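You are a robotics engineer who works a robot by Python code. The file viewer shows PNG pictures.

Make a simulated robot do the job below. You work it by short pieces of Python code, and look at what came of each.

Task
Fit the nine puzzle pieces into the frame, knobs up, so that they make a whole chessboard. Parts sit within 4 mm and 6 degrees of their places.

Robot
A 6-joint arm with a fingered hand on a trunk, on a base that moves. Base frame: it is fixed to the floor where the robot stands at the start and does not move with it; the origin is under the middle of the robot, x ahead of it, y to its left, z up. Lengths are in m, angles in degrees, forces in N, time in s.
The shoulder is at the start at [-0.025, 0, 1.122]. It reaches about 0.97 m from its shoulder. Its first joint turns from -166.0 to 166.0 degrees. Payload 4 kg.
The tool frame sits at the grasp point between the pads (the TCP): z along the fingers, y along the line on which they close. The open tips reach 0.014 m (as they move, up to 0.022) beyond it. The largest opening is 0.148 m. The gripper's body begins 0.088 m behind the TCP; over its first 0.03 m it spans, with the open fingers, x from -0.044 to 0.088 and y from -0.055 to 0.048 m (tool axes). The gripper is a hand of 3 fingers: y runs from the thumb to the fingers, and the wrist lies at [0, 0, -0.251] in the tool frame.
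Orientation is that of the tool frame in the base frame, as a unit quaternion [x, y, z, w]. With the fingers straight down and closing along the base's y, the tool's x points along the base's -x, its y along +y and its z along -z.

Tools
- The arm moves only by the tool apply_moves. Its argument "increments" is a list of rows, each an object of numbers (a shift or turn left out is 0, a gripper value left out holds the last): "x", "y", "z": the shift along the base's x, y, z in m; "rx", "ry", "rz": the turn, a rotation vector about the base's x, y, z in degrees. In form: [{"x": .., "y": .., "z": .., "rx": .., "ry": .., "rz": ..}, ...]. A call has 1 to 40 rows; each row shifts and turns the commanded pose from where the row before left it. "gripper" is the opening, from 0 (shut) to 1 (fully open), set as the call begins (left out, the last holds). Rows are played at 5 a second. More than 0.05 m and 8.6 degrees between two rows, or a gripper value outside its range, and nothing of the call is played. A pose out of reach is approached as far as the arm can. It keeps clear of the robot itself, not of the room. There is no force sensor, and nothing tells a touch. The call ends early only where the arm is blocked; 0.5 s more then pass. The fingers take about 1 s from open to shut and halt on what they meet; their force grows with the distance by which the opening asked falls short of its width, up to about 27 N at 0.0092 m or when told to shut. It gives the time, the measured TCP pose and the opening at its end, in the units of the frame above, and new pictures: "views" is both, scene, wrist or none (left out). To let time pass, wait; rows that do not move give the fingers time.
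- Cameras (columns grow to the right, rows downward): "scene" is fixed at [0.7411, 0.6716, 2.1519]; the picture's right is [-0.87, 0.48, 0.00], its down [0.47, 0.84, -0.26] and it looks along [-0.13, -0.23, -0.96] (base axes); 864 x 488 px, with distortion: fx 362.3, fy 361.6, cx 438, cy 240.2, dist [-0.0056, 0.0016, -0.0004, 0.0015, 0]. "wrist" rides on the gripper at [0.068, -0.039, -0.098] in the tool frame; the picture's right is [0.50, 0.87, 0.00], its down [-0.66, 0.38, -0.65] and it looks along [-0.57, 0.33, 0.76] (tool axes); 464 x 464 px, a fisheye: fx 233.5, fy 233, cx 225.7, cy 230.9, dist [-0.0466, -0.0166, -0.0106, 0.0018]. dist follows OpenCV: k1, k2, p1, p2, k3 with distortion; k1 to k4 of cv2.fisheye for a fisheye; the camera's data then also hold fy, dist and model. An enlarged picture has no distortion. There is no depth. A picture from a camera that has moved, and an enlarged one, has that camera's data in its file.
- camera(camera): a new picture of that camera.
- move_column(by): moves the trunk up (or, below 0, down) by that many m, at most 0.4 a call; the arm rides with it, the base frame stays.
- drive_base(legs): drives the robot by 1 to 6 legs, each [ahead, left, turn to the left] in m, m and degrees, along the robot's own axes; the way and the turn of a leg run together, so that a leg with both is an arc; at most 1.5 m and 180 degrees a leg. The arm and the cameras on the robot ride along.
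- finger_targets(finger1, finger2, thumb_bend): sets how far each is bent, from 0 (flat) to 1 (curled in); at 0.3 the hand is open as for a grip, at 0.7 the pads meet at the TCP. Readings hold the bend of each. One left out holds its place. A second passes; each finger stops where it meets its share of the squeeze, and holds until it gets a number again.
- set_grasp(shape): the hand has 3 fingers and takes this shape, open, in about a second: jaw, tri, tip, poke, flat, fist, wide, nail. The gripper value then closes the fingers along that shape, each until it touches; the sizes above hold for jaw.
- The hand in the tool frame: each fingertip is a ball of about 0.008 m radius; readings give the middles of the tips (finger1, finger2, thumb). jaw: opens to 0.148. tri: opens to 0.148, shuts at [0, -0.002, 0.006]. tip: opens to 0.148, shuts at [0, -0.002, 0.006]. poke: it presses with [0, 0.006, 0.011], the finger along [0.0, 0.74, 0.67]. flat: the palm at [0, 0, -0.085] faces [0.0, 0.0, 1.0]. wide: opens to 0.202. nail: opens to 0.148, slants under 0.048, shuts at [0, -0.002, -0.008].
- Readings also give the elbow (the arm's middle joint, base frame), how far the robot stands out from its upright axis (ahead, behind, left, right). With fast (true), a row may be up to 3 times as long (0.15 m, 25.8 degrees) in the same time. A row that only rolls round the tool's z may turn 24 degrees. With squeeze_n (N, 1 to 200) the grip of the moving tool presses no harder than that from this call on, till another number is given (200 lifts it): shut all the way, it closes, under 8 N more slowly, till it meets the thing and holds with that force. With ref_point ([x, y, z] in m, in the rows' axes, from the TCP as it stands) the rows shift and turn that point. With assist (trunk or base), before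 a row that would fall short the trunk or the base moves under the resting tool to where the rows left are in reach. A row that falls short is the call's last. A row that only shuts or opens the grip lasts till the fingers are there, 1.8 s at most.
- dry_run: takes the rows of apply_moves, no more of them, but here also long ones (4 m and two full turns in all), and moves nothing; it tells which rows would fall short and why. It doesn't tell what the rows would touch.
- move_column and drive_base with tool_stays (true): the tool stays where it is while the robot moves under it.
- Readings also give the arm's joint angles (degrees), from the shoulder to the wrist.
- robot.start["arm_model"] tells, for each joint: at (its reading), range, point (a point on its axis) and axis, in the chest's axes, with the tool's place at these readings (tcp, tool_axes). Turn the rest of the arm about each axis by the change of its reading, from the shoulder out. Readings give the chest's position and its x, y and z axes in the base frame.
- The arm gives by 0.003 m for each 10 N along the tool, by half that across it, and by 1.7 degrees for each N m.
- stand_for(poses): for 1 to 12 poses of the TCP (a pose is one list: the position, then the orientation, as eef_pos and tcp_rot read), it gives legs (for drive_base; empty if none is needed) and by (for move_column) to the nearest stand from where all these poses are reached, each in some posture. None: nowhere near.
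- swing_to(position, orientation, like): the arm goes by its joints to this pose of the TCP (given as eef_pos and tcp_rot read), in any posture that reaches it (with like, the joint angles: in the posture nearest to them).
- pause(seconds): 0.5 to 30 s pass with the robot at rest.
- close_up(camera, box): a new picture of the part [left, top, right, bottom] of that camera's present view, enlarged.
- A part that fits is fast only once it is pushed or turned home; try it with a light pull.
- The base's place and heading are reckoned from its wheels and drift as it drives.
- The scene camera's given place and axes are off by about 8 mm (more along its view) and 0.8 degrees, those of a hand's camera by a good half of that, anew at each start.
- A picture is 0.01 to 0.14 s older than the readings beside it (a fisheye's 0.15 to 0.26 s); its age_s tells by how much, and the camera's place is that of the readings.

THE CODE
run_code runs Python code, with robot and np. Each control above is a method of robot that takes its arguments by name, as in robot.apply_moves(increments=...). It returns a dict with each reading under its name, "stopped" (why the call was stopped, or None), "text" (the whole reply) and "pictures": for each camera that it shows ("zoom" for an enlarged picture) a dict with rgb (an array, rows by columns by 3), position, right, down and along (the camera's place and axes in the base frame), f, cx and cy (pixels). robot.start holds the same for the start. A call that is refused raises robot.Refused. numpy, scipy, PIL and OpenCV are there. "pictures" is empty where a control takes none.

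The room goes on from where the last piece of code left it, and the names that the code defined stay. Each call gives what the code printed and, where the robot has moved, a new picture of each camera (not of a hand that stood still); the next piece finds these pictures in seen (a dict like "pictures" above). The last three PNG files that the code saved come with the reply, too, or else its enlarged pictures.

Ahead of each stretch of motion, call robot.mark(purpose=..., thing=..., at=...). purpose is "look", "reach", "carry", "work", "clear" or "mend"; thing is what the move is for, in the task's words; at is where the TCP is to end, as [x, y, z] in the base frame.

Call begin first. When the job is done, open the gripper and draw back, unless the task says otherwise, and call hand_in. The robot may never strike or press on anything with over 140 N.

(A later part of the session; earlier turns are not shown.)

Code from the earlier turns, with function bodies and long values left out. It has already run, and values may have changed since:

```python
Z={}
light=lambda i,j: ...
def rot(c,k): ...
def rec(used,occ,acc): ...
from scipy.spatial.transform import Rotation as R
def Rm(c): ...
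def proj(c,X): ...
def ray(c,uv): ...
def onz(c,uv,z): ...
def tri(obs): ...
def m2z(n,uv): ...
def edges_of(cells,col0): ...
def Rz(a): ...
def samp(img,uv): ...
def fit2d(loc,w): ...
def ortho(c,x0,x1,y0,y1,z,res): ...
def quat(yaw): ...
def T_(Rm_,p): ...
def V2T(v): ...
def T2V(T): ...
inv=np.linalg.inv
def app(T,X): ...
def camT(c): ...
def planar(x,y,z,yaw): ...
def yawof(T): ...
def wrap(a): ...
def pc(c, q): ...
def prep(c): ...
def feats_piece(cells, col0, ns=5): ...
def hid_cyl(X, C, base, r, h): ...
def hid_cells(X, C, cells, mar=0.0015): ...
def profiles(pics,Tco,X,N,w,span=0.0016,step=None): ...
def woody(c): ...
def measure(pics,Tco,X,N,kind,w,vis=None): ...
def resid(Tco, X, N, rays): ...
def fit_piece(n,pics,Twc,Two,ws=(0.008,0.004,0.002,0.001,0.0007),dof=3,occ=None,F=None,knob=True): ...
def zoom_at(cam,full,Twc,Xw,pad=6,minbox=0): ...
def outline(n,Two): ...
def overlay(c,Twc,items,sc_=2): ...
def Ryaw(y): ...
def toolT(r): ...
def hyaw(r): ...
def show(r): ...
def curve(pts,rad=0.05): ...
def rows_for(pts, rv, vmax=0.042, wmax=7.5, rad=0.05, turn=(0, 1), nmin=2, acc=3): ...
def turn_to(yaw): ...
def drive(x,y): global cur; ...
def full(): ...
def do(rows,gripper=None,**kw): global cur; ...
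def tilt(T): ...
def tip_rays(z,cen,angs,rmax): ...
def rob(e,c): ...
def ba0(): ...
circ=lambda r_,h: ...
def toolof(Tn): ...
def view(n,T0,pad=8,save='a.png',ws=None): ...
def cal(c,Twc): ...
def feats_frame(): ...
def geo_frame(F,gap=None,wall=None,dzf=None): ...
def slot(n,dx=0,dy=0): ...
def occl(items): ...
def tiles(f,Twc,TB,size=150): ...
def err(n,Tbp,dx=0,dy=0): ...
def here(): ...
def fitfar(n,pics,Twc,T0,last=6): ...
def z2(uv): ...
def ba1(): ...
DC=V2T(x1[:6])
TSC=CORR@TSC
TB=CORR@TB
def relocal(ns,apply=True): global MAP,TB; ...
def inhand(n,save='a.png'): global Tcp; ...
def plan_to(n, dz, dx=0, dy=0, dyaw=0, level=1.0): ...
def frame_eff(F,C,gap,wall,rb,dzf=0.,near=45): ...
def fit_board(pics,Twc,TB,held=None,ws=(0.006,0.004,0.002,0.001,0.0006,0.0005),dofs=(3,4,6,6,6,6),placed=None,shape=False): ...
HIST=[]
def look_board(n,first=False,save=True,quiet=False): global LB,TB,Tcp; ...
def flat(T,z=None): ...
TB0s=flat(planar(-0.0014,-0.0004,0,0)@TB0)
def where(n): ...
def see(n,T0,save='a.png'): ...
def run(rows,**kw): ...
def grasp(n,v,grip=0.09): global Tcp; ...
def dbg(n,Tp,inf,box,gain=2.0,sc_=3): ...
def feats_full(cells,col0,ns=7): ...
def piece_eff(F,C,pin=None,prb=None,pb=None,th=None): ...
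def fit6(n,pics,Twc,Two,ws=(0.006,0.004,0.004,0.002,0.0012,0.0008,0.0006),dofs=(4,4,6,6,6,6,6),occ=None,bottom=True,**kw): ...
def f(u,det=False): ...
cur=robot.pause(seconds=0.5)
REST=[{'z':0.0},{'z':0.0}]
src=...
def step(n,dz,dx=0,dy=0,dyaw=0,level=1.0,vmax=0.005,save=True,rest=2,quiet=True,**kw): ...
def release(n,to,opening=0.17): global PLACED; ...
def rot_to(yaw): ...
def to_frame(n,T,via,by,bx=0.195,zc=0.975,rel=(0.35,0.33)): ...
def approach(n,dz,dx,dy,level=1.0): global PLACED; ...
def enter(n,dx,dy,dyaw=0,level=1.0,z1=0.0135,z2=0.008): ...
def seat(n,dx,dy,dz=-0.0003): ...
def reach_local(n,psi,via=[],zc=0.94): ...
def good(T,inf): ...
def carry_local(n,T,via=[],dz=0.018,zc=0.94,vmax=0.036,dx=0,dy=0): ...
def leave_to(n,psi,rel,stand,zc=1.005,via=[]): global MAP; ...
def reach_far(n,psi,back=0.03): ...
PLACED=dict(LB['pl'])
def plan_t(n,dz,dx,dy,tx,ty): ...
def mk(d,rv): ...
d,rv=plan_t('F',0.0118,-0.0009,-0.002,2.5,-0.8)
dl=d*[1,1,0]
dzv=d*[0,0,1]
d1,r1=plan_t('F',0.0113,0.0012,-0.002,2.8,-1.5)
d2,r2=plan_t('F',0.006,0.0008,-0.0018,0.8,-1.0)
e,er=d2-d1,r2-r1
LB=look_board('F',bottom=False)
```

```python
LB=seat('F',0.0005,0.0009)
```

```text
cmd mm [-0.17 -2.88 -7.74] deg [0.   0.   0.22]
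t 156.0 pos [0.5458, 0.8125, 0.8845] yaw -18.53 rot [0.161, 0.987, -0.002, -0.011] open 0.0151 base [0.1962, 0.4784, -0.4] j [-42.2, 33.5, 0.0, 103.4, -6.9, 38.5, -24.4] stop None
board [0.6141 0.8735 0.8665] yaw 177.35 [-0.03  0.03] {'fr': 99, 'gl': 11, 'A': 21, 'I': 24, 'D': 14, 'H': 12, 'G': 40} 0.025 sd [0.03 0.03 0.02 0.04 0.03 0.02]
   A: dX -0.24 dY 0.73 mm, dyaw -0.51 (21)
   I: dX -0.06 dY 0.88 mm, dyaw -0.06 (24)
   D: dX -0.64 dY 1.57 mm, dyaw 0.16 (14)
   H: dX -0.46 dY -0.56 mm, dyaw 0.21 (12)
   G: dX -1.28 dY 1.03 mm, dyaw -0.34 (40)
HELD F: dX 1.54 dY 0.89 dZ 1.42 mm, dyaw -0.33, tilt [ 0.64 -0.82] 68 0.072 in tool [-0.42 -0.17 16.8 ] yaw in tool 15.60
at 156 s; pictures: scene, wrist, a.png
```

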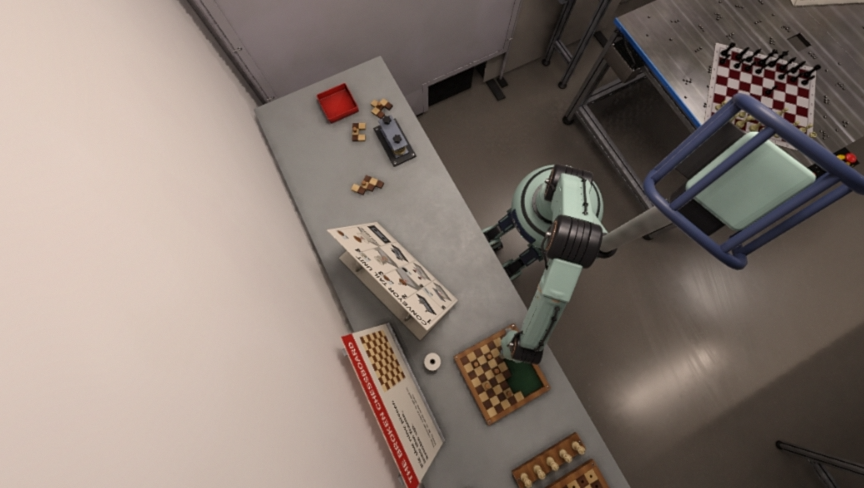

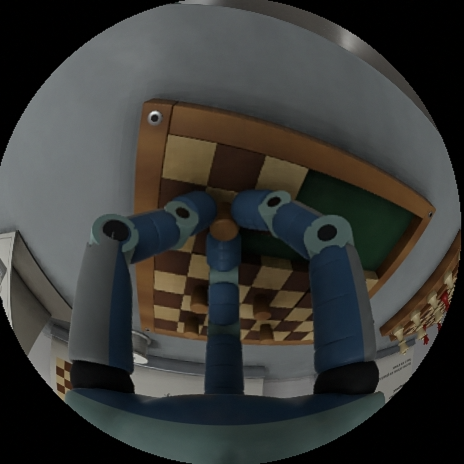

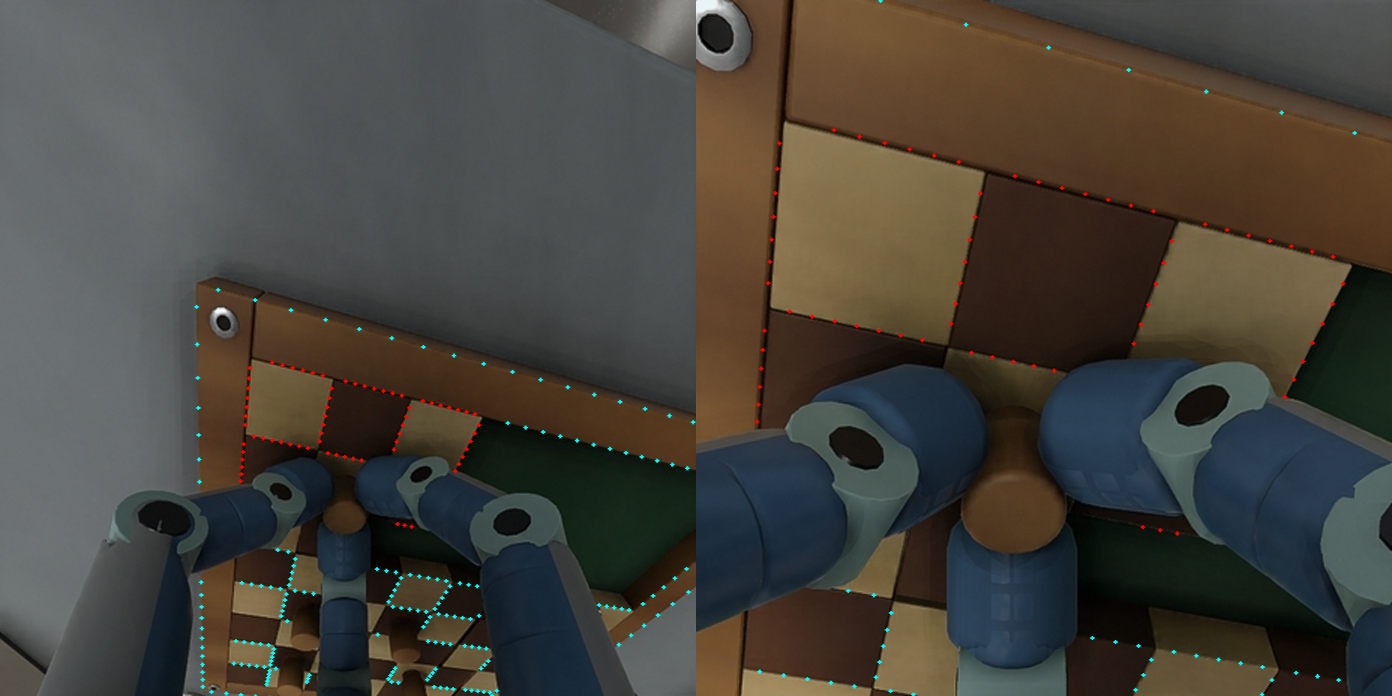

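```python
def release(n,gx,gy,opening=0.17):
    global PLACED
    robot.mark(purpose='clear',thing='puzzle piece %s, set in the frame'%n,at=[float(a) for a in np.array(cur['eef_pos'])+[0,0,0.05]])
    do([{'z':0}],gripper=opening)
    PLACED[n]=slot(n,gx,gy); L=look_board(None); PLACED=dict(L['pl'])
    o=[o for o in L['bi']['obs'] if o[0]==n][0]; e=resid(inv(L['Twc'])@L['TB']@PLACED[n],o[4],o[5],o[3]); print('flat fit of',n,len(e),(1.48*np.median(abs(e))).round(3))
release('F',0.0005,0.0006,0.2)
print('conveyor knob',[ (flat(TB)@inv(TB0s)@np.r_[p_,1])[:3] for p_ in onz(cal(Z['B'],TSC),[m2z('B',(850,405))],0.953)], 'C',where('C')[:3,3],'B',where('B')[:3,3])
```

```text
t 157.2 pos [0.5455, 0.8125, 0.8841] yaw -18.53 rot [0.161, 0.987, -0.003, -0.011] open 0.029 base [0.1962, 0.4784, -0.4] j [-42.2, 33.6, 0.0, 103.5, -6.9, 38.4, -24.4] stop None
board [0.6142 0.8736 0.8665] yaw 177.34 [0.  0.1] {'fr': 111, 'gl': 18, 'A': 25, 'I': 24, 'D': 14, 'H': 17, 'G': 46, 'F': 29} 0.027 sd [0.03 0.03 0.02 0.04 0.03 0.02]
   A: dX -0.16 dY 0.78 mm, dyaw -0.53 (25)
   I: dX 0.07 dY 0.92 mm, dyaw -0.08 (24)
   D: dX -0.63 dY 1.62 mm, dyaw 0.23 (14)
   H: dX -0.52 dY -0.59 mm, dyaw 0.08 (17)
   G: dX -1.23 dY 1.06 mm, dyaw -0.27 (46)
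   F: dX 0.86 dY 0.68 mm, dyaw 0.01 (29)
flat fit of F 29 0.042
conveyor knob [array([ 0.5093, -0.1178,  0.9527])] C [ 0.6251 -0.1898  0.86  ] B [ 0.4864 -0.2443  0.86  ]
at 157 s; pictures: scene, wrist, a.png
```

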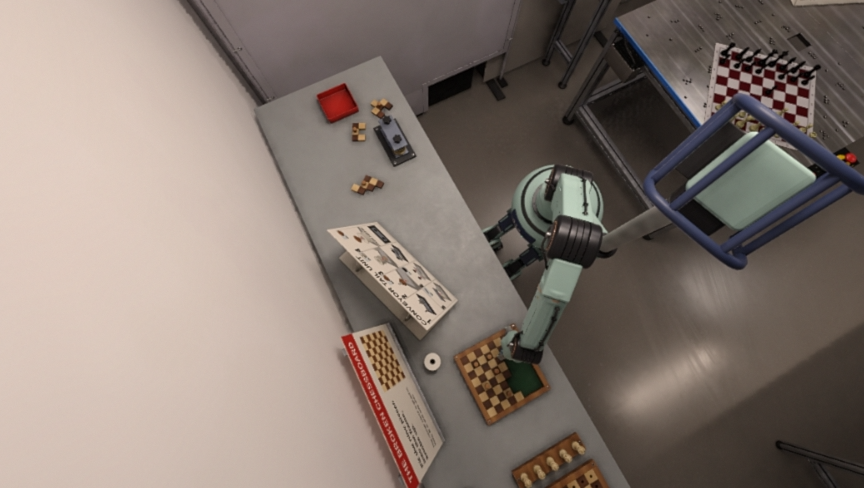

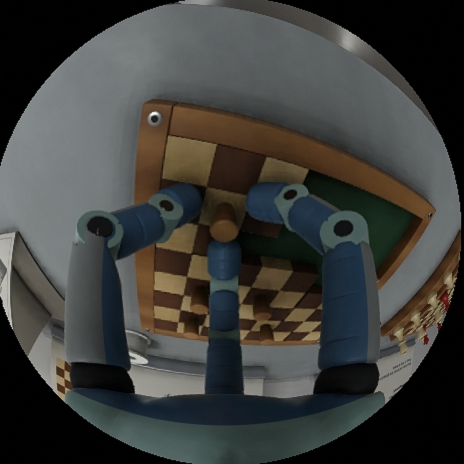

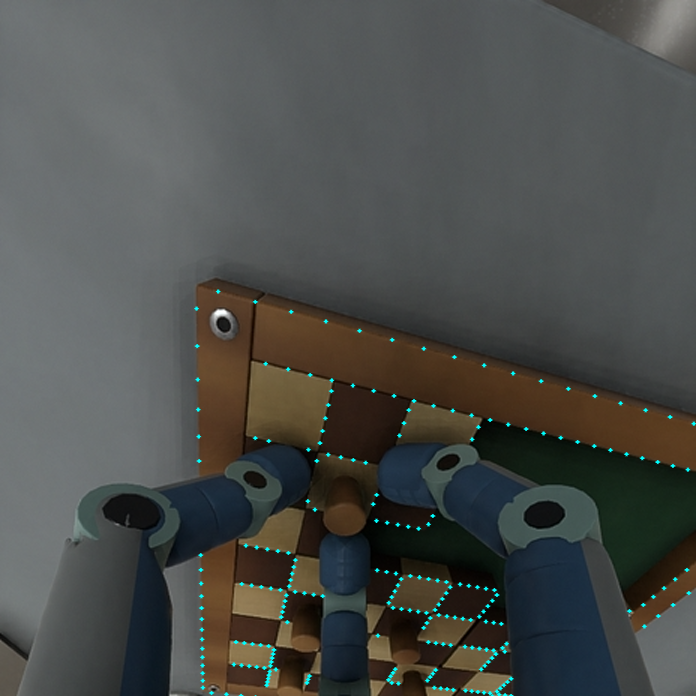

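```python
leave_to('C',-35,(0.385,-0.25),(0.205,0.25),zc=1.012,via=[[0.55,0.66,0.995]])
relocal('EB')
v=reach_far('C',-35)
```

```text
t 161.2 pos [0.5811, 0.2248, 1.0133] yaw -34.80 rot [0.299, 0.954, 0.001, 0.001] open 0.0296 base [0.1962, 0.4784, -0.4] j [32.6, 17.3, 0.0, 104.7, 5.6, 51.5, -91.5] stop None
t 164.1 pos [0.5872, 0.0002, 1.0123] yaw -35.06 rot [0.301, 0.953, 0.001, 0.002] open 0.0296 base [0.2037, 0.2524, -0.8] j [32.5, 17.3, 0.0, 104.7, 5.5, 51.5, -91.4] stop None
E off mm [-1.4  0.5  0.5] dyaw -0.40 95 0.048
B off mm [-3.   0.7  0.2] dyaw -0.29 131 0.076
t 166.3 pos [0.6235, -0.1905, 0.9128] yaw -35.06 rot [0.301, 0.953, 0.001, 0.002] open 0.0356 base [0.2037, 0.2522, -0.8] j [44.8, 46.3, 0.0, 72.0, 6.8, 56.3, -104.0] stop None
C [ 0.625  -0.189   0.8613] yaw 151.05 tilt [0.07 0.15] 108 0.039 in tool mm [-1.36  2.33 51.17] off map [2.1 0.2 1.3]
at 166 s; pictures: scene, wrist, a.png
```

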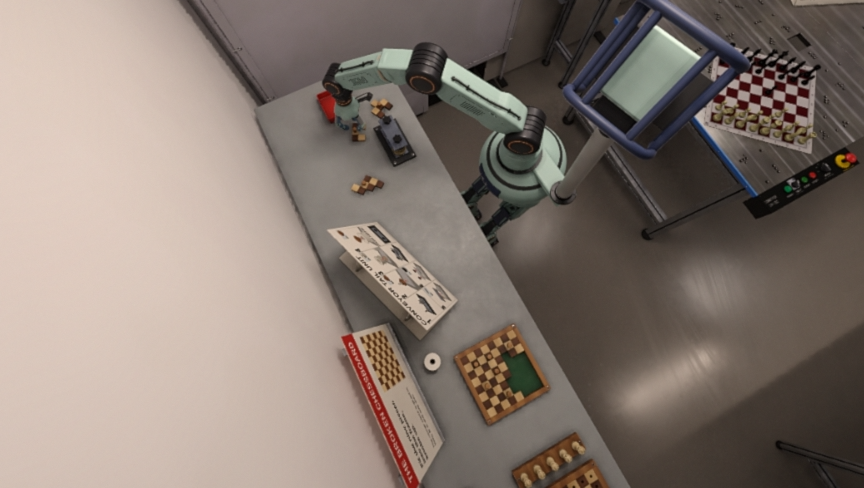

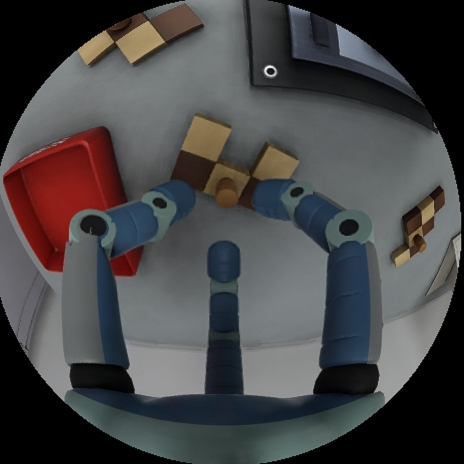

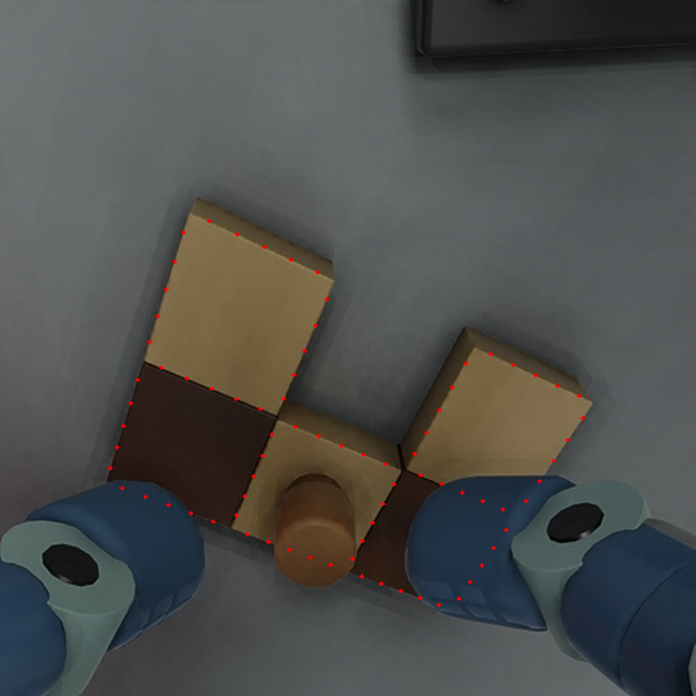

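```python
T,inf=grasp('C',v,0.08); good(T,inf)
LB=to_frame('C',T,[(0.62,-0.02),(0.555,0.25)],0.56,zc=1.0,rel=(0.35,0.39))
```

```text
t 167.6 pos [0.6252, -0.1897, 0.8803] yaw -35.06 rot [0.301, 0.953, 0.0, 0.002] open 0.0356 base [0.2037, 0.2523, -0.8] j [44.2, 49.2, 0.0, 71.8, 6.9, 53.5, -103.8] stop None
t 169.0 pos [0.6251, -0.1898, 0.8802] yaw -35.06 rot [0.301, 0.953, 0.0, 0.002] open 0.0145 base [0.2037, 0.2522, -0.8] j [44.2, 49.2, 0.0, 71.8, 6.9, 53.5, -103.8] stop None
[[0.0117, 0.0072, 0.0053], [-0.0108, 0.0077, 0.0056], [0.0, -0.0141, 0.0046]] [0.67, 0.68, 0.66]
C in tool mm [-0.28 -0.79 19.08] yaw in tool 9.50 tilt in tool [ 0.23 -0.07] world [ 0.6251 -0.1903  0.8601] 154.38 [-0.42 -0.04] 93 0.047
30 rows, turn 113.0
t 175.5 pos [0.555, 0.643, 0.9989] yaw 77.82 rot [-0.628, 0.778, -0.002, 0.0] open 0.0148 base [0.2037, 0.2522, -0.8] j [-48.5, 28.0, 0.0, 91.4, -7.1, 55.7, -116.3] stop None
C in tool mm [-0.93 -1.04 19.08] yaw in tool 10.83 tilt in tool [2.07 0.67] world [0.5568 0.6446 0.9794] -91.31 [-1.17 -1.81] 94 0.034
t 179.1 pos [0.5519, 0.9444, 0.9995] yaw 77.25 rot [-0.624, 0.781, 0.0, 0.002] open 0.0153 base [0.1955, 0.5573, -1.4] j [-48.5, 27.9, 0.0, 91.5, -7.1, 55.6, -116.3] stop None
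[[0.0121, 0.0054, 0.0046], [-0.0108, 0.006, 0.0045], [0.0, -0.0141, 0.0046]] [0.68, 0.68, 0.66]
C in tool mm [-0.41 -0.88 18.86] yaw in tool 11.27 tilt in tool [ 0.02 -0.14] world [0.5528 0.9445 0.9798] -91.54 [ 0.03 -0.13] 94 0.036
board [0.6171 0.8723 0.8661] yaw 177.06 [-0.13  0.09] {'fr': 66, 'gl': 25, 'A': 24, 'I': 12, 'D': 31, 'H': 36, 'G': 54, 'F': 47} 0.023 sd [0.06 0.07 0.03 0.07 0.05 0.06]
   A: dX -0.23 dY 0.41 mm, dyaw -0.45 (24)
   I: dX -0.15 dY 0.65 mm, dyaw 0.12 (12)
   D: dX -0.59 dY 1.31 mm, dyaw -0.04 (31)
   H: dX -0.60 dY -0.73 mm, dyaw -0.02 (36)
   G: dX -1.22 dY 0.86 mm, dyaw -0.24 (54)
   F: dX 0.79 dY 0.52 mm, dyaw -0.00 (47)
HELD C: dX 2.64 dY 22.37 dZ 114.02 mm, dyaw 1.40, tilt [-0.16  0.24] 92 0.035 in tool [-0.41 -0.88 18.84] yaw in tool 11.27
at 179 s; pictures: scene, wrist, a.png
```

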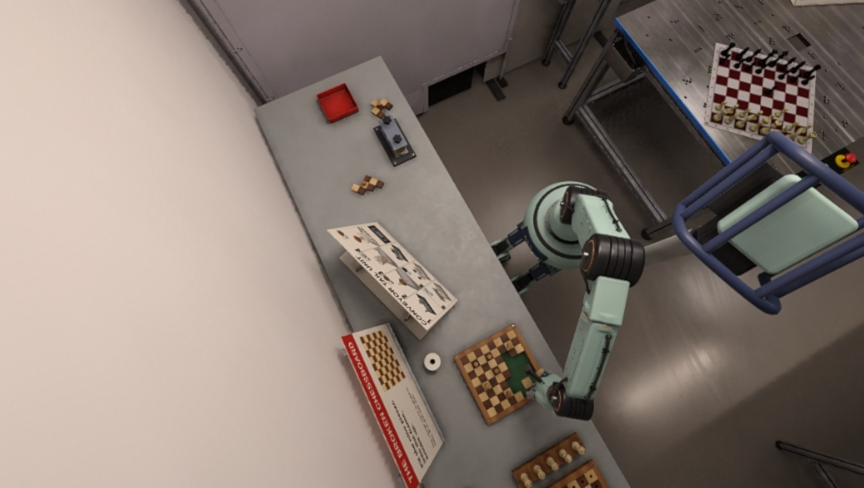

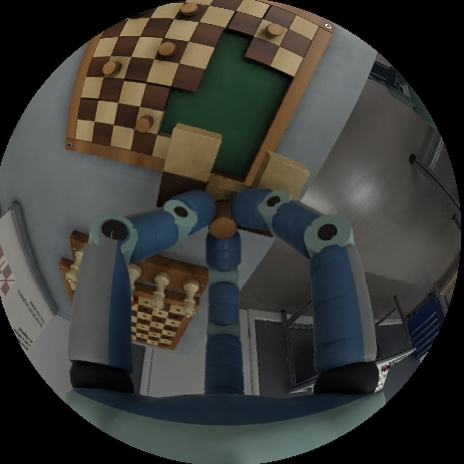

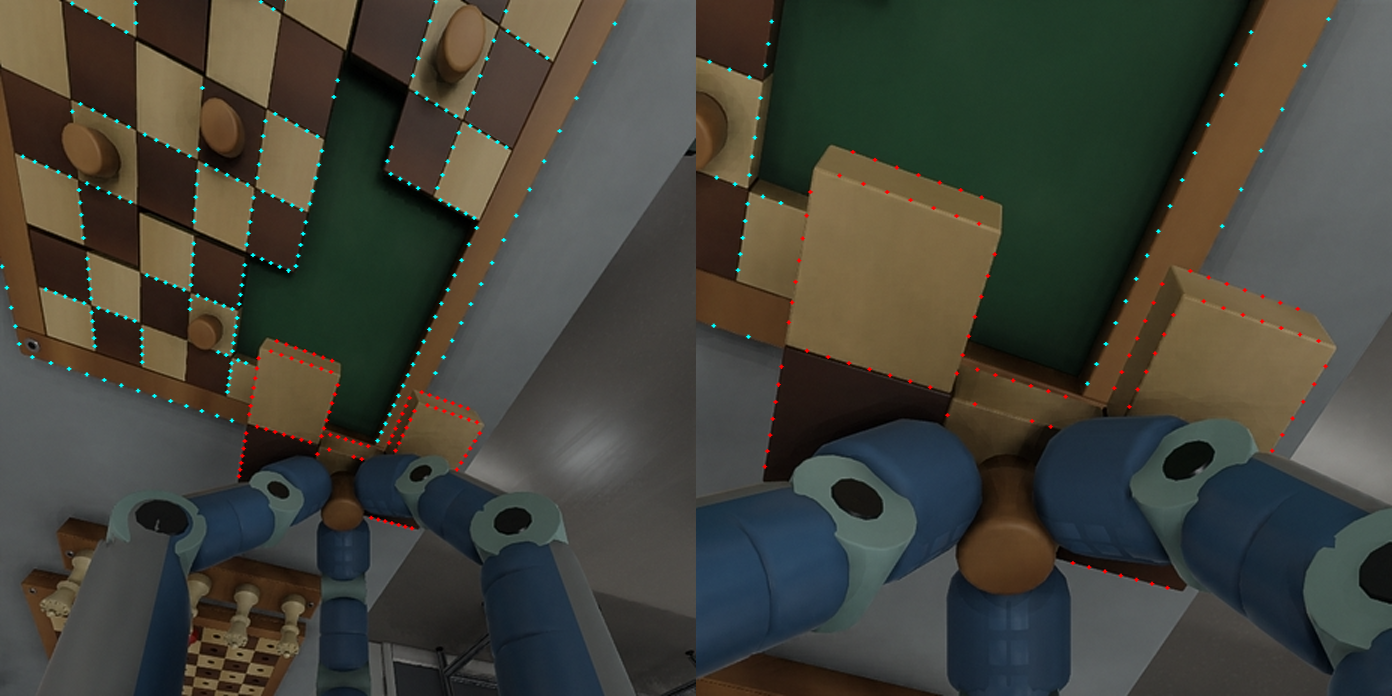

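```python
def approach(n,dz,dx,dy,level=1.0):
    d,rv=plan_to(n,dz,dx,dy,0,level); print('cmd mm',(d*1000).round(2),'deg',rv.round(2))
    run(rows_for([np.zeros(3),d+[0,0,0.035],d],rv,vmax=0.022,rad=0.015,turn=(0,0.7),acc=3.5)+REST)
    return look_board(n)
LB=approach('C',0.0158,-0.0003,0.0025,level=0)
```

```text
cmd mm [  4.17  19.56 -98.24] deg [-0.  -0.  -1.4]
t 181.1 pos [0.5564, 0.9645, 0.9007] yaw 75.62 rot [-0.613, 0.79, 0.001, 0.002] open 0.0149 base [0.1955, 0.5574, -1.4] j [-48.5, 38.5, 0.0, 90.8, -8.0, 45.6, -113.2] stop None
board [0.6181 0.8723 0.8661] yaw 177.02 [-0.17 -0.02] {'fr': 50, 'gl': 25, 'A': 0, 'I': 0, 'D': 20, 'H': 38, 'G': 51, 'F': 18} 0.022 sd [0.06 0.05 0.03 0.05 0.04 0.04]
   A: dX -0.16 dY 0.78 mm, dyaw -0.53 (0)
   I: dX 0.07 dY 0.92 mm, dyaw -0.08 (0)
   D: dX -0.70 dY 1.29 mm, dyaw 0.07 (20)
   H: dX -0.66 dY -0.69 mm, dyaw 0.09 (38)
   G: dX -1.41 dY 0.95 mm, dyaw -0.17 (51)
   F: dX 0.63 dY 0.74 mm, dyaw 0.09 (18)
HELD C: dX -1.65 dY 1.93 dZ 20.05 mm, dyaw -2.06, tilt [ 3.03 10.24] 56 0.139 in tool [-0.27 -2.3  14.28] yaw in tool 9.27
at 181 s; pictures: scene, wrist, a.png
```

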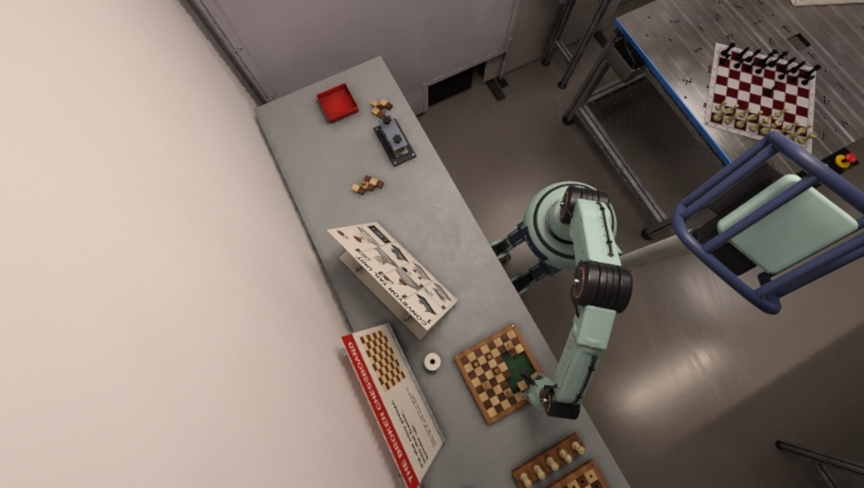

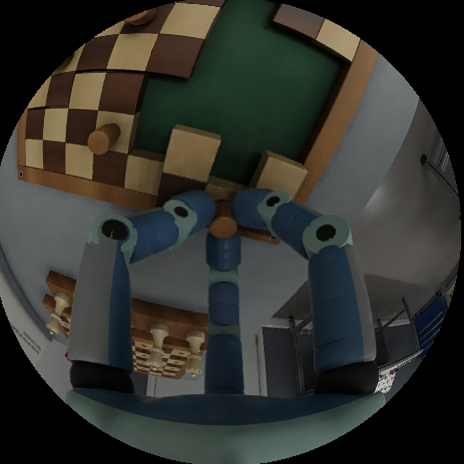

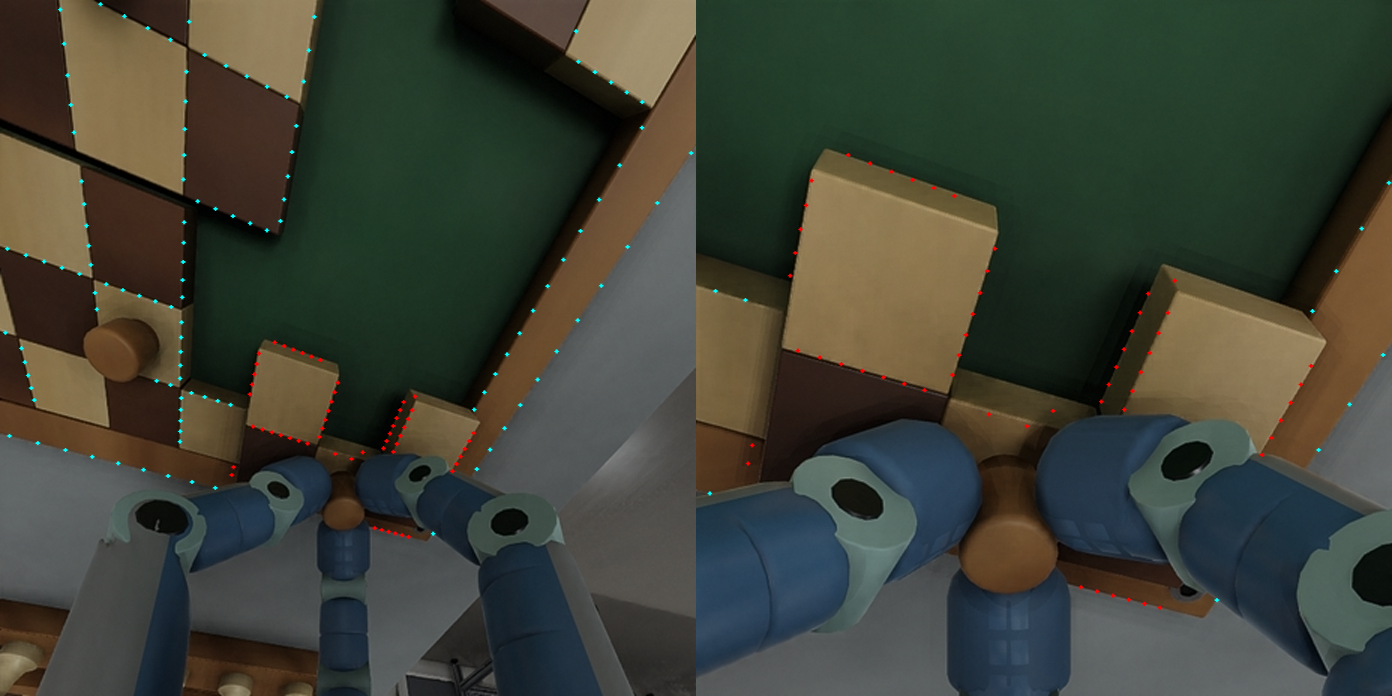

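```python
def fit_held(n,pics,Twc,T0,bottom=True):
    best=None
    for ws,df in (((0.0012,0.001,0.0008,0.0006,0.0005),(3,6,6,6,6)),((0.002,0.0012,0.0012,0.0008,0.0006,0.0005),(3,4,6,6,6,6)),((0.005,0.003,0.002,0.0012,0.0008,0.0006,0.0005),(3,4,6,6,6,6,6))):
        for dy in ((0,-1.5,1.5) if ws[0]<0.0015 else (0,)):
            T,inf=fit6(n,pics,Twc,T0@planar(0,0,0,np.radians(dy)),ws=ws,dofs=df,bottom=bottom); s=np.exp(-(inf['e']/0.12)**2).sum() if inf['rms']<9 else 0
            if best is None or s>best[0]: best=(s,T,inf)
    return best[1],best[2]
exec(src.replace("fit6(n,pics,Twc,Twc@Tcp,ws=(0.005,0.003,0.002,0.0012,0.0008,0.0006,0.0005),dofs=(3,4,6,6,6,6,6),bottom=bottom)","fit_held(n,pics,Twc,Twc@Tcp,bottom)"))
Tcp=inv(HIST[-2]['Tn']@DC)@HIST[-2]['Tp']
LB=look_board('C',quiet=True)
```

```text
Traceback (most recent call last):
  File "code73", line 9, in <module>
    Tcp=inv(HIST[-2]['Tn']@DC)@HIST[-2]['Tp']
            ~~~~^^^^
IndexError: list index out of range
at 181 s; pictures: none, as the robot has not moved
```

```python
Tt=toolof(LB['Tn']); T0=planar(*app(Tt,np.array([[-0.00041,-0.00088,0.01884]]))[0],np.radians(yawof(Tt)+11.27))
Tcp=inv(LB['Twc'])@T0
LB=look_board('C',quiet=True)
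```

```text
board [0.6181 0.8722 0.8661] yaw 177.01 [-0.15 -0.03] {'fr': 52, 'gl': 25, 'A': 0, 'I': 0, 'D': 20, 'H': 38, 'G': 51, 'F': 18} 0.02 sd [0.06 0.04 0.02 0.05 0.03 0.03]
HELD C: dX -0.59 dY 1.01 dZ 15.12 mm, dyaw -0.08, tilt [1.84 2.28] 91 0.041 in tool [-0.92 -1.13 19.17] yaw in tool 11.23
at 181 s; pictures: a.png
```

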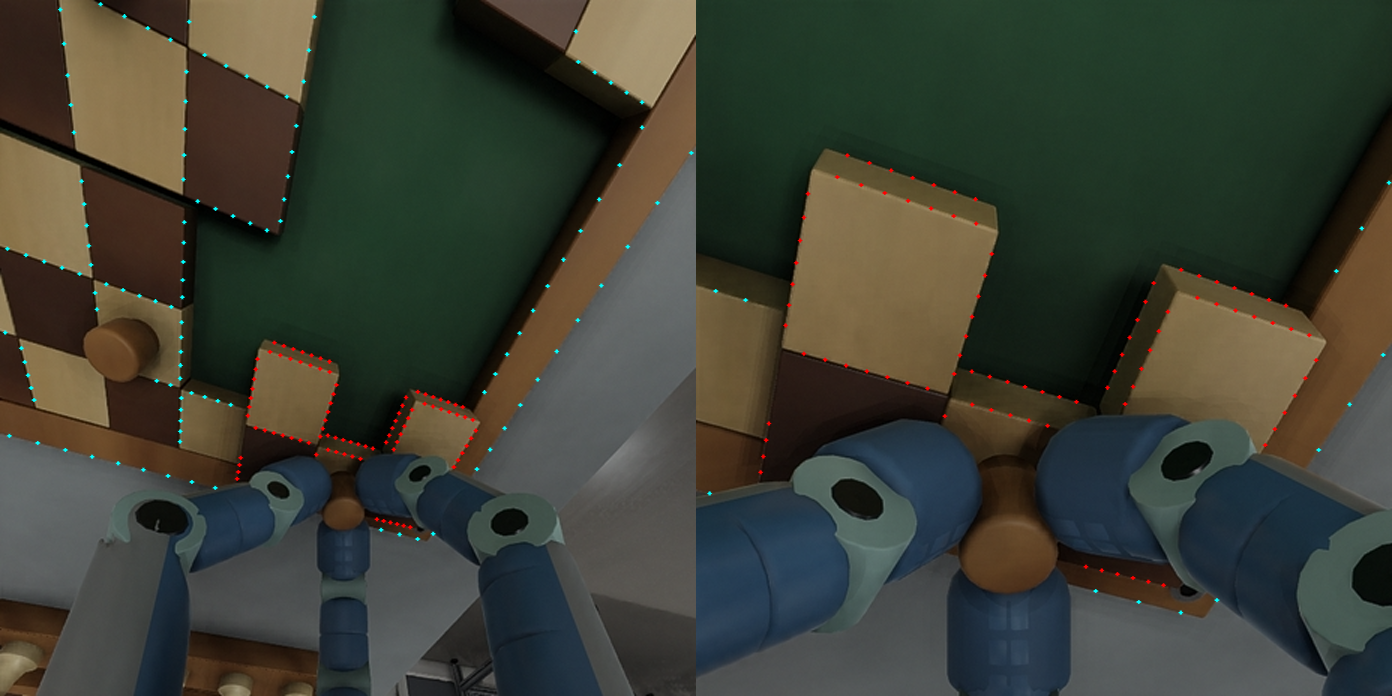

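```python
LB=step('C',0.0131,-0.0003,0.002,level=0)
```

```text
cmd mm [-0.34 -0.97 -2.02] deg [-0.    0.    0.11]
t 181.8 pos [0.5565, 0.9638, 0.8982] yaw 75.62 rot [-0.613, 0.79, 0.001, 0.002] open 0.0149 base [0.1955, 0.5574, -1.4] j [-48.5, 38.5, 0.0, 91.1, -8.1, 45.2, -113.2] stop None
board [0.6178 0.8709 0.8671] yaw 176.95 [-0.02  0.06] {'fr': 51, 'gl': 25, 'A': 0, 'I': 0, 'D': 20, 'H': 38, 'G': 51, 'F': 17} 0.024 sd [0.06 0.04 0.03 0.05 0.03 0.03]
HELD C: dX -0.28 dY 1.99 dZ 13.30 mm, dyaw -0.05, tilt [1.91 2.32] 89 0.039 in tool [-0.92 -1.14 19.11] yaw in tool 11.23
at 182 s; pictures: scene, wrist, a.png
```

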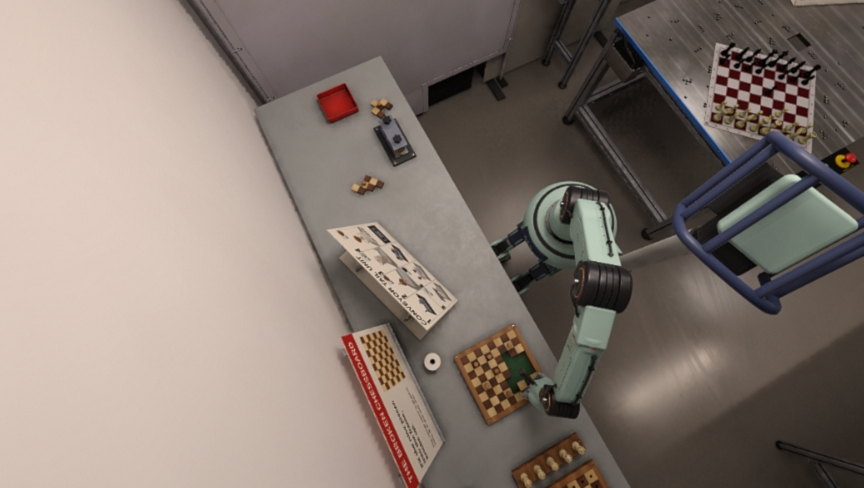

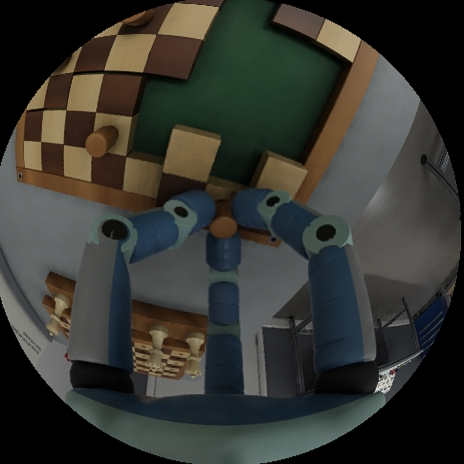

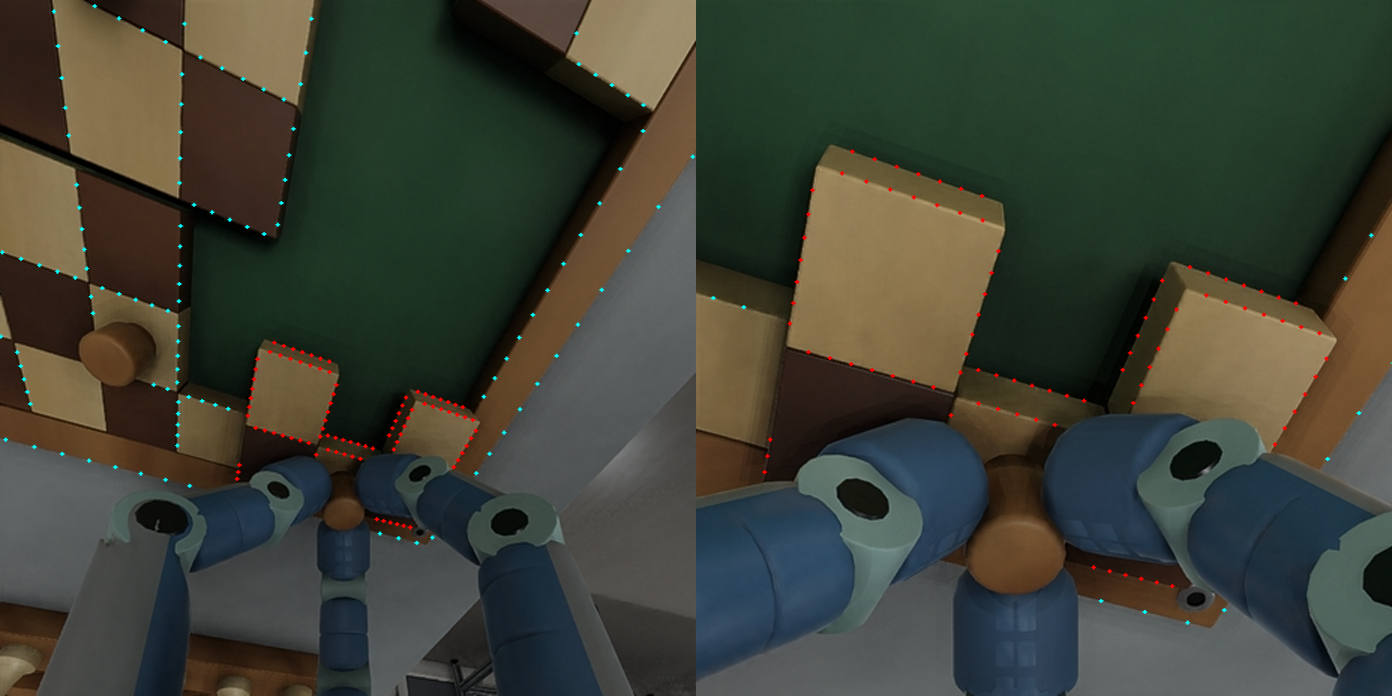

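```python
LB=enter('C',0.0002,0.002,level=0,z1=0.0128,z2=0.007)
Tb=inv(LB['TB'])@LB['Tp']
if Tb[2,3]<0.0085 and np.abs(tilt(Tb)).max()<3: LB=seat('C',-0.0003,-0.0008)
```

```text
cmd mm [-0.48  0.02 -0.5 ] deg [-0.    0.    0.08]
t 183.3 pos [0.5565, 0.9626, 0.8934] yaw 75.62 rot [-0.613, 0.79, 0.001, 0.002] open 0.0154 base [0.1955, 0.5574, -1.4] j [-48.3, 39.0, 0.0, 91.3, -8.1, 44.5, -113.3] stop None
board [0.619  0.8712 0.867 ] yaw 176.97 [-0.06  0.01] {'fr': 50, 'gl': 25, 'A': 0, 'I': 0, 'D': 20, 'H': 39, 'G': 52, 'F': 16} 0.02 sd [0.06 0.04 0.02 0.04 0.03 0.03]
   A: dX -0.16 dY 0.78 mm, dyaw -0.53 (0)
   I: dX 0.07 dY 0.92 mm, dyaw -0.08 (0)
   D: dX -0.68 dY 1.29 mm, dyaw 0.08 (20)
   H: dX -0.61 dY -0.69 mm, dyaw 0.07 (39)
   G: dX -1.37 dY 0.96 mm, dyaw -0.15 (52)
   F: dX 0.62 dY 0.71 mm, dyaw 0.16 (16)
HELD C: dX -0.47 dY 3.46 dZ 7.71 mm, dyaw -0.82, tilt [0.9  0.72] 60 0.028 in tool [-0.54 -0.97 18.78] yaw in tool 10.44
cmd mm [ 0.07  4.24 -8.01] deg [-0.    0.    0.82]
t 184.4 pos [0.5559, 0.9667, 0.8852] yaw 76.51 rot [-0.619, 0.785, 0.002, 0.002] open 0.0154 base [0.1955, 0.5574, -1.4] j [-48.5, 40.1, 0.0, 90.7, -8.2, 44.0, -113.7] stop None
board [0.6172 0.8709 0.8665] yaw 177.01 [-0.01  0.  ] {'fr': 47, 'gl': 25, 'A': 0, 'I': 0, 'D': 12, 'H': 39, 'G': 43, 'F': 12} 0.023 sd [0.07 0.04 0.03 0.05 0.03 0.03]
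   A: dX -0.16 dY 0.78 mm, dyaw -0.53 (0)
   I: dX 0.07 dY 0.92 mm, dyaw -0.08 (0)
   D: dX -0.74 dY 1.32 mm, dyaw 0.12 (12)
   H: dX -0.68 dY -0.67 mm, dyaw 0.05 (39)
   G: dX -1.40 dY 0.97 mm, dyaw -0.20 (43)
   F: dX 0.55 dY 0.62 mm, dyaw 0.30 (12)
HELD C: dX 0.54 dY -0.29 dZ 0.51 mm, dyaw -0.11, tilt [0.24 0.85] 64 0.046 in tool [-0.36 -0.98 18.37] yaw in tool 10.33
at 184 s; pictures: scene, wrist, a.png
```

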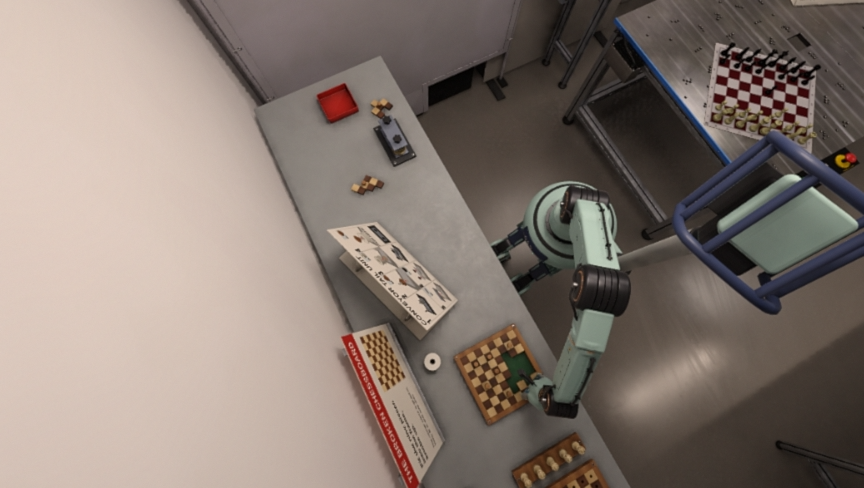

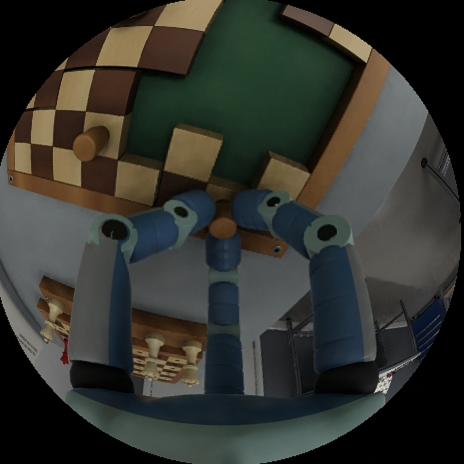

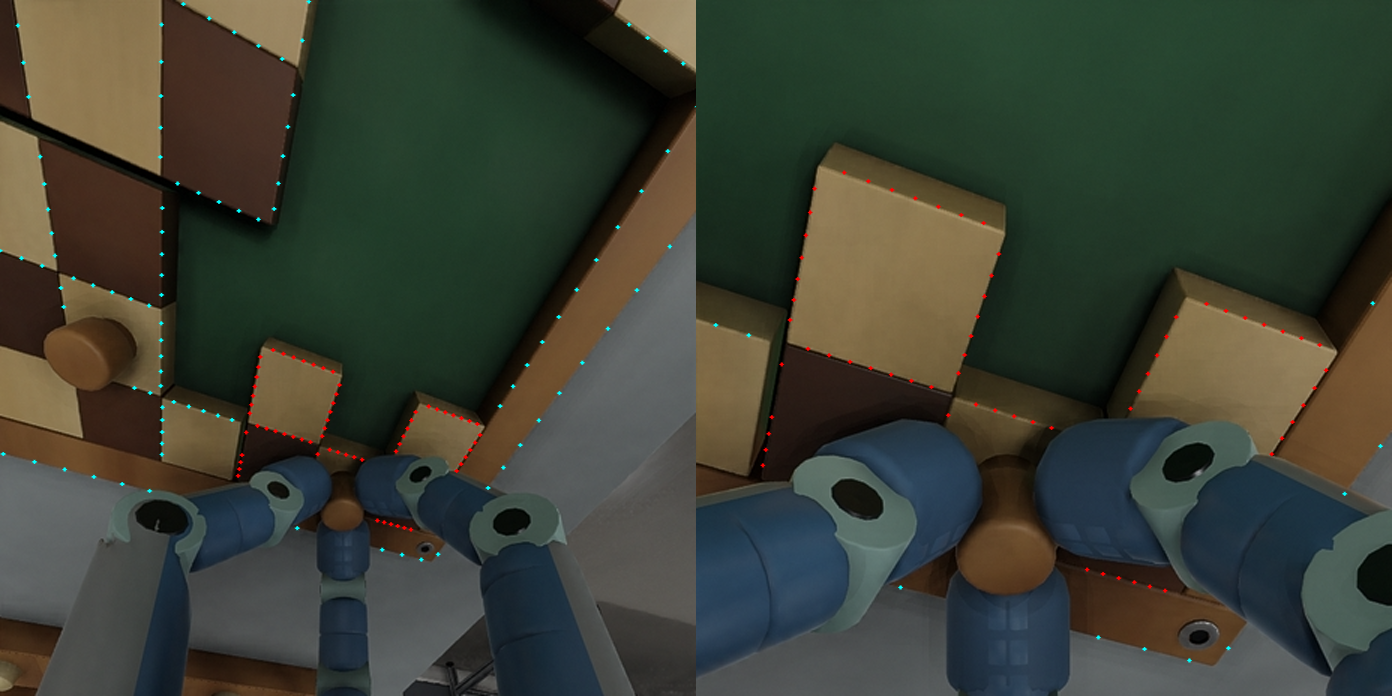

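```python
release('C',0.0005,-0.0005,0.2)
leave_to('B',-80,(0.33,-0.33),(0.205,0.27),zc=1.015,via=[[0.54,0.70,0.995]])
relocal('EB')
v=reach_far('B',-80,back=0.02)
```

```text
t 185.6 pos [0.5561, 0.9669, 0.8847] yaw 76.51 rot [-0.619, 0.785, 0.002, 0.002] open 0.0283 base [0.1955, 0.5574, -1.4] j [-48.5, 40.2, 0.0, 90.7, -8.2, 44.0, -113.7] stop None
board [0.6171 0.8709 0.8668] yaw 177.00 [-0.02  0.03] {'fr': 49, 'gl': 25, 'A': 0, 'I': 0, 'D': 12, 'H': 39, 'G': 43, 'F': 11, 'C': 36} 0.023 sd [0.07 0.04 0.03 0.05 0.03 0.03]
   A: dX -0.16 dY 0.78 mm, dyaw -0.53 (0)
   I: dX 0.07 dY 0.92 mm, dyaw -0.08 (0)
   D: dX -0.75 dY 1.31 mm, dyaw 0.13 (12)
   H: dX -0.70 dY -0.67 mm, dyaw 0.09 (39)
   G: dX -1.44 dY 0.98 mm, dyaw -0.16 (43)
   F: dX 0.52 dY 0.73 mm, dyaw 0.25 (11)
   C: dX 0.64 dY -0.31 mm, dyaw 0.10 (36)
flat fit of C 36 0.026
t 192.1 pos [0.5249, 0.226, 1.0157] yaw -79.45 rot [0.639, 0.769, 0.003, -0.001] open 0.0295 base [0.1954, 0.5574, -1.4] j [43.8, 18.4, 0.0, 103.7, 7.2, 52.7, -59.8] stop None
t 195.4 pos [0.5285, -0.0542, 1.0161] yaw -80.34 rot [0.645, 0.764, 0.003, -0.003] open 0.0295 base [0.2025, 0.2786, -2.0] j [43.7, 18.5, 0.0, 103.7, 7.2, 52.7, -59.3] stop None
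E off mm [-0.3  0.6  2.1] dyaw -0.11 176 0.057
B off mm [0. 0. 0.] dyaw 0.00 7 9.9
t 197.6 pos [0.4845, -0.2462, 0.9104] yaw -80.18 rot [0.644, 0.765, 0.003, 0.0] open 0.0357 base [0.2025, 0.2784, -2.0] j [58.7, 45.1, 0.0, 77.8, 8.6, 53.4, -75.1] stop None
B [ 0.4806 -0.2459  0.8591] yaw 112.17 tilt [-0.25  0.02] 118 0.04 in tool mm [ 0.1  -2.09 49.89] off map [-1.7 -0.3 -1. ]
at 198 s; pictures: scene, wrist, a.png
```

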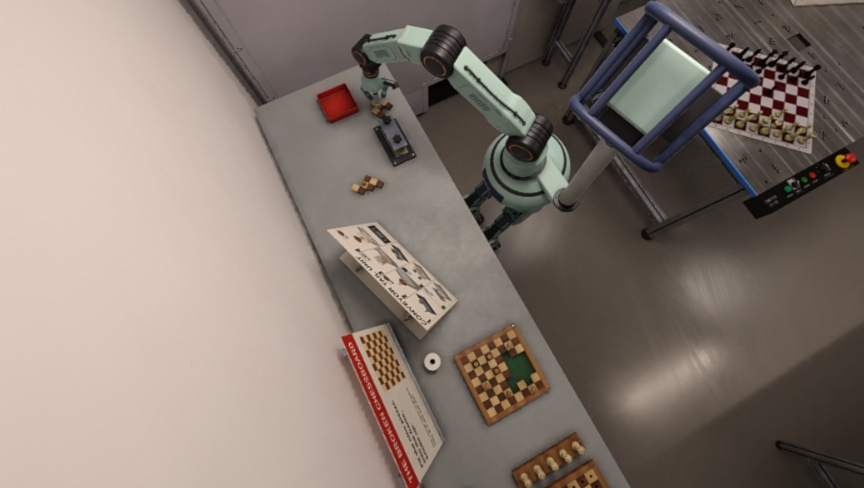

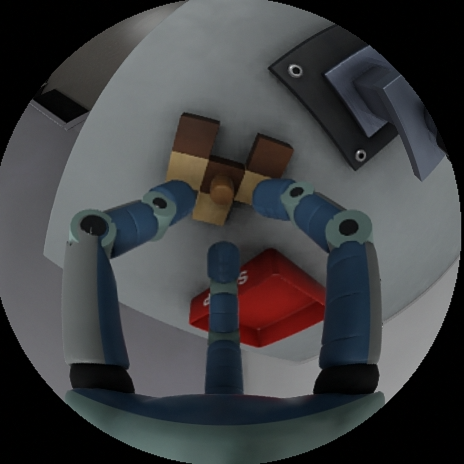

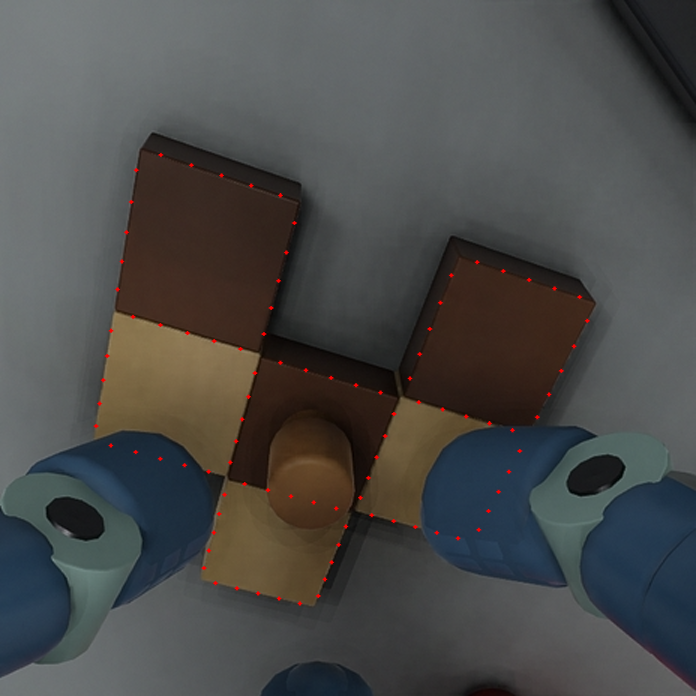

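```python
T,inf=grasp('B',v,0.08); good(T,inf)
LB=to_frame('B',T,[(0.51,0.02)],0.46,bx=0.215,zc=1.018,rel=(0.355,0.41))
```

```text
t 198.8 pos [0.4805, -0.2466, 0.8811] yaw -80.18 rot [0.644, 0.765, 0.002, 0.001] open 0.0357 base [0.2025, 0.2784, -2.0] j [58.7, 47.6, 0.0, 78.5, 9.0, 50.2, -75.7] stop None
t 200.1 pos [0.4807, -0.2465, 0.8808] yaw -80.18 rot [0.644, 0.765, 0.002, 0.001] open 0.0167 base [0.2025, 0.2784, -2.0] j [58.7, 47.6, 0.0, 78.5, 8.9, 50.2, -75.7] stop None
[[0.0114, 0.006, 0.0032], [-0.0107, 0.0068, 0.0044], [0.0, -0.0141, 0.0054]] [0.68, 0.68, 0.65]
B in tool mm [-0.64 -1.51 19.38] yaw in tool 13.55 tilt in tool [0.08 0.11] world [ 0.4803 -0.2478  0.8612] 113.35 [-0.15 -0.02] 90 0.052
33 rows, turn -26.3
t 207.1 pos [0.5573, 0.69, 1.0177] yaw -106.51 rot [0.801, 0.598, -0.001, 0.001] open 0.0159 base [0.2025, 0.2784, -2.0] j [-51.0, 29.4, 0.0, 86.0, -7.1, 60.1, 68.9] stop None
B in tool mm [-0.77 -1.14 19.31] yaw in tool 13.41 tilt in tool [ 0.24 -0.  ] world [0.5559 0.6891 0.9975] 87.06 [0.08 0.56] 71 0.03
t 209.2 pos [0.5539, 0.8794, 1.0167] yaw -104.70 rot [0.792, 0.611, -0.002, 0.003] open 0.0159 base [0.2163, 0.4554, -0.0] j [-51.0, 29.4, 0.0, 86.0, -7.1, 60.1, 68.9] stop None
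[[0.0114, 0.006, 0.0032], [-0.0107, 0.0068, 0.0044], [0.0, -0.0141, 0.0054]] [0.68, 0.68, 0.65]
B in tool mm [-0.73 -1.23 19.18] yaw in tool 13.30 tilt in tool [0.16 0.32] world [0.5511 0.8791 0.9976] 88.65 [0.32 0.39] 80 0.055
board [0.614  0.8711 0.8671] yaw 176.83 [-0.19 -0.05] {'fr': 65, 'gl': 25, 'A': 0, 'I': 5, 'D': 27, 'H': 41, 'G': 20, 'F': 3, 'C': 50} 0.017 sd [0.06 0.03 0.02 0.08 0.03 0.07]
   A: dX -0.16 dY 0.78 mm, dyaw -0.53 (0)
   I: dX 0.07 dY 0.64 mm, dyaw 0.08 (5)
   D: dX -0.57 dY 1.40 mm, dyaw 0.12 (27)
   H: dX -0.62 dY -0.58 mm, dyaw 0.05 (41)
   G: dX -1.35 dY 1.23 mm, dyaw -0.19 (20)
   F: dX 0.49 dY 0.98 mm, dyaw 0.19 (3)
   C: dX 0.67 dY -0.21 mm, dyaw 0.12 (50)
HELD B: dX 23.81 dY 34.39 dZ 130.61 mm, dyaw 1.85, tilt [-0.43 -0.5 ] 80 0.052 in tool [-0.74 -1.18 19.21] yaw in tool 13.33
at 209 s; pictures: scene, wrist, a.png
```

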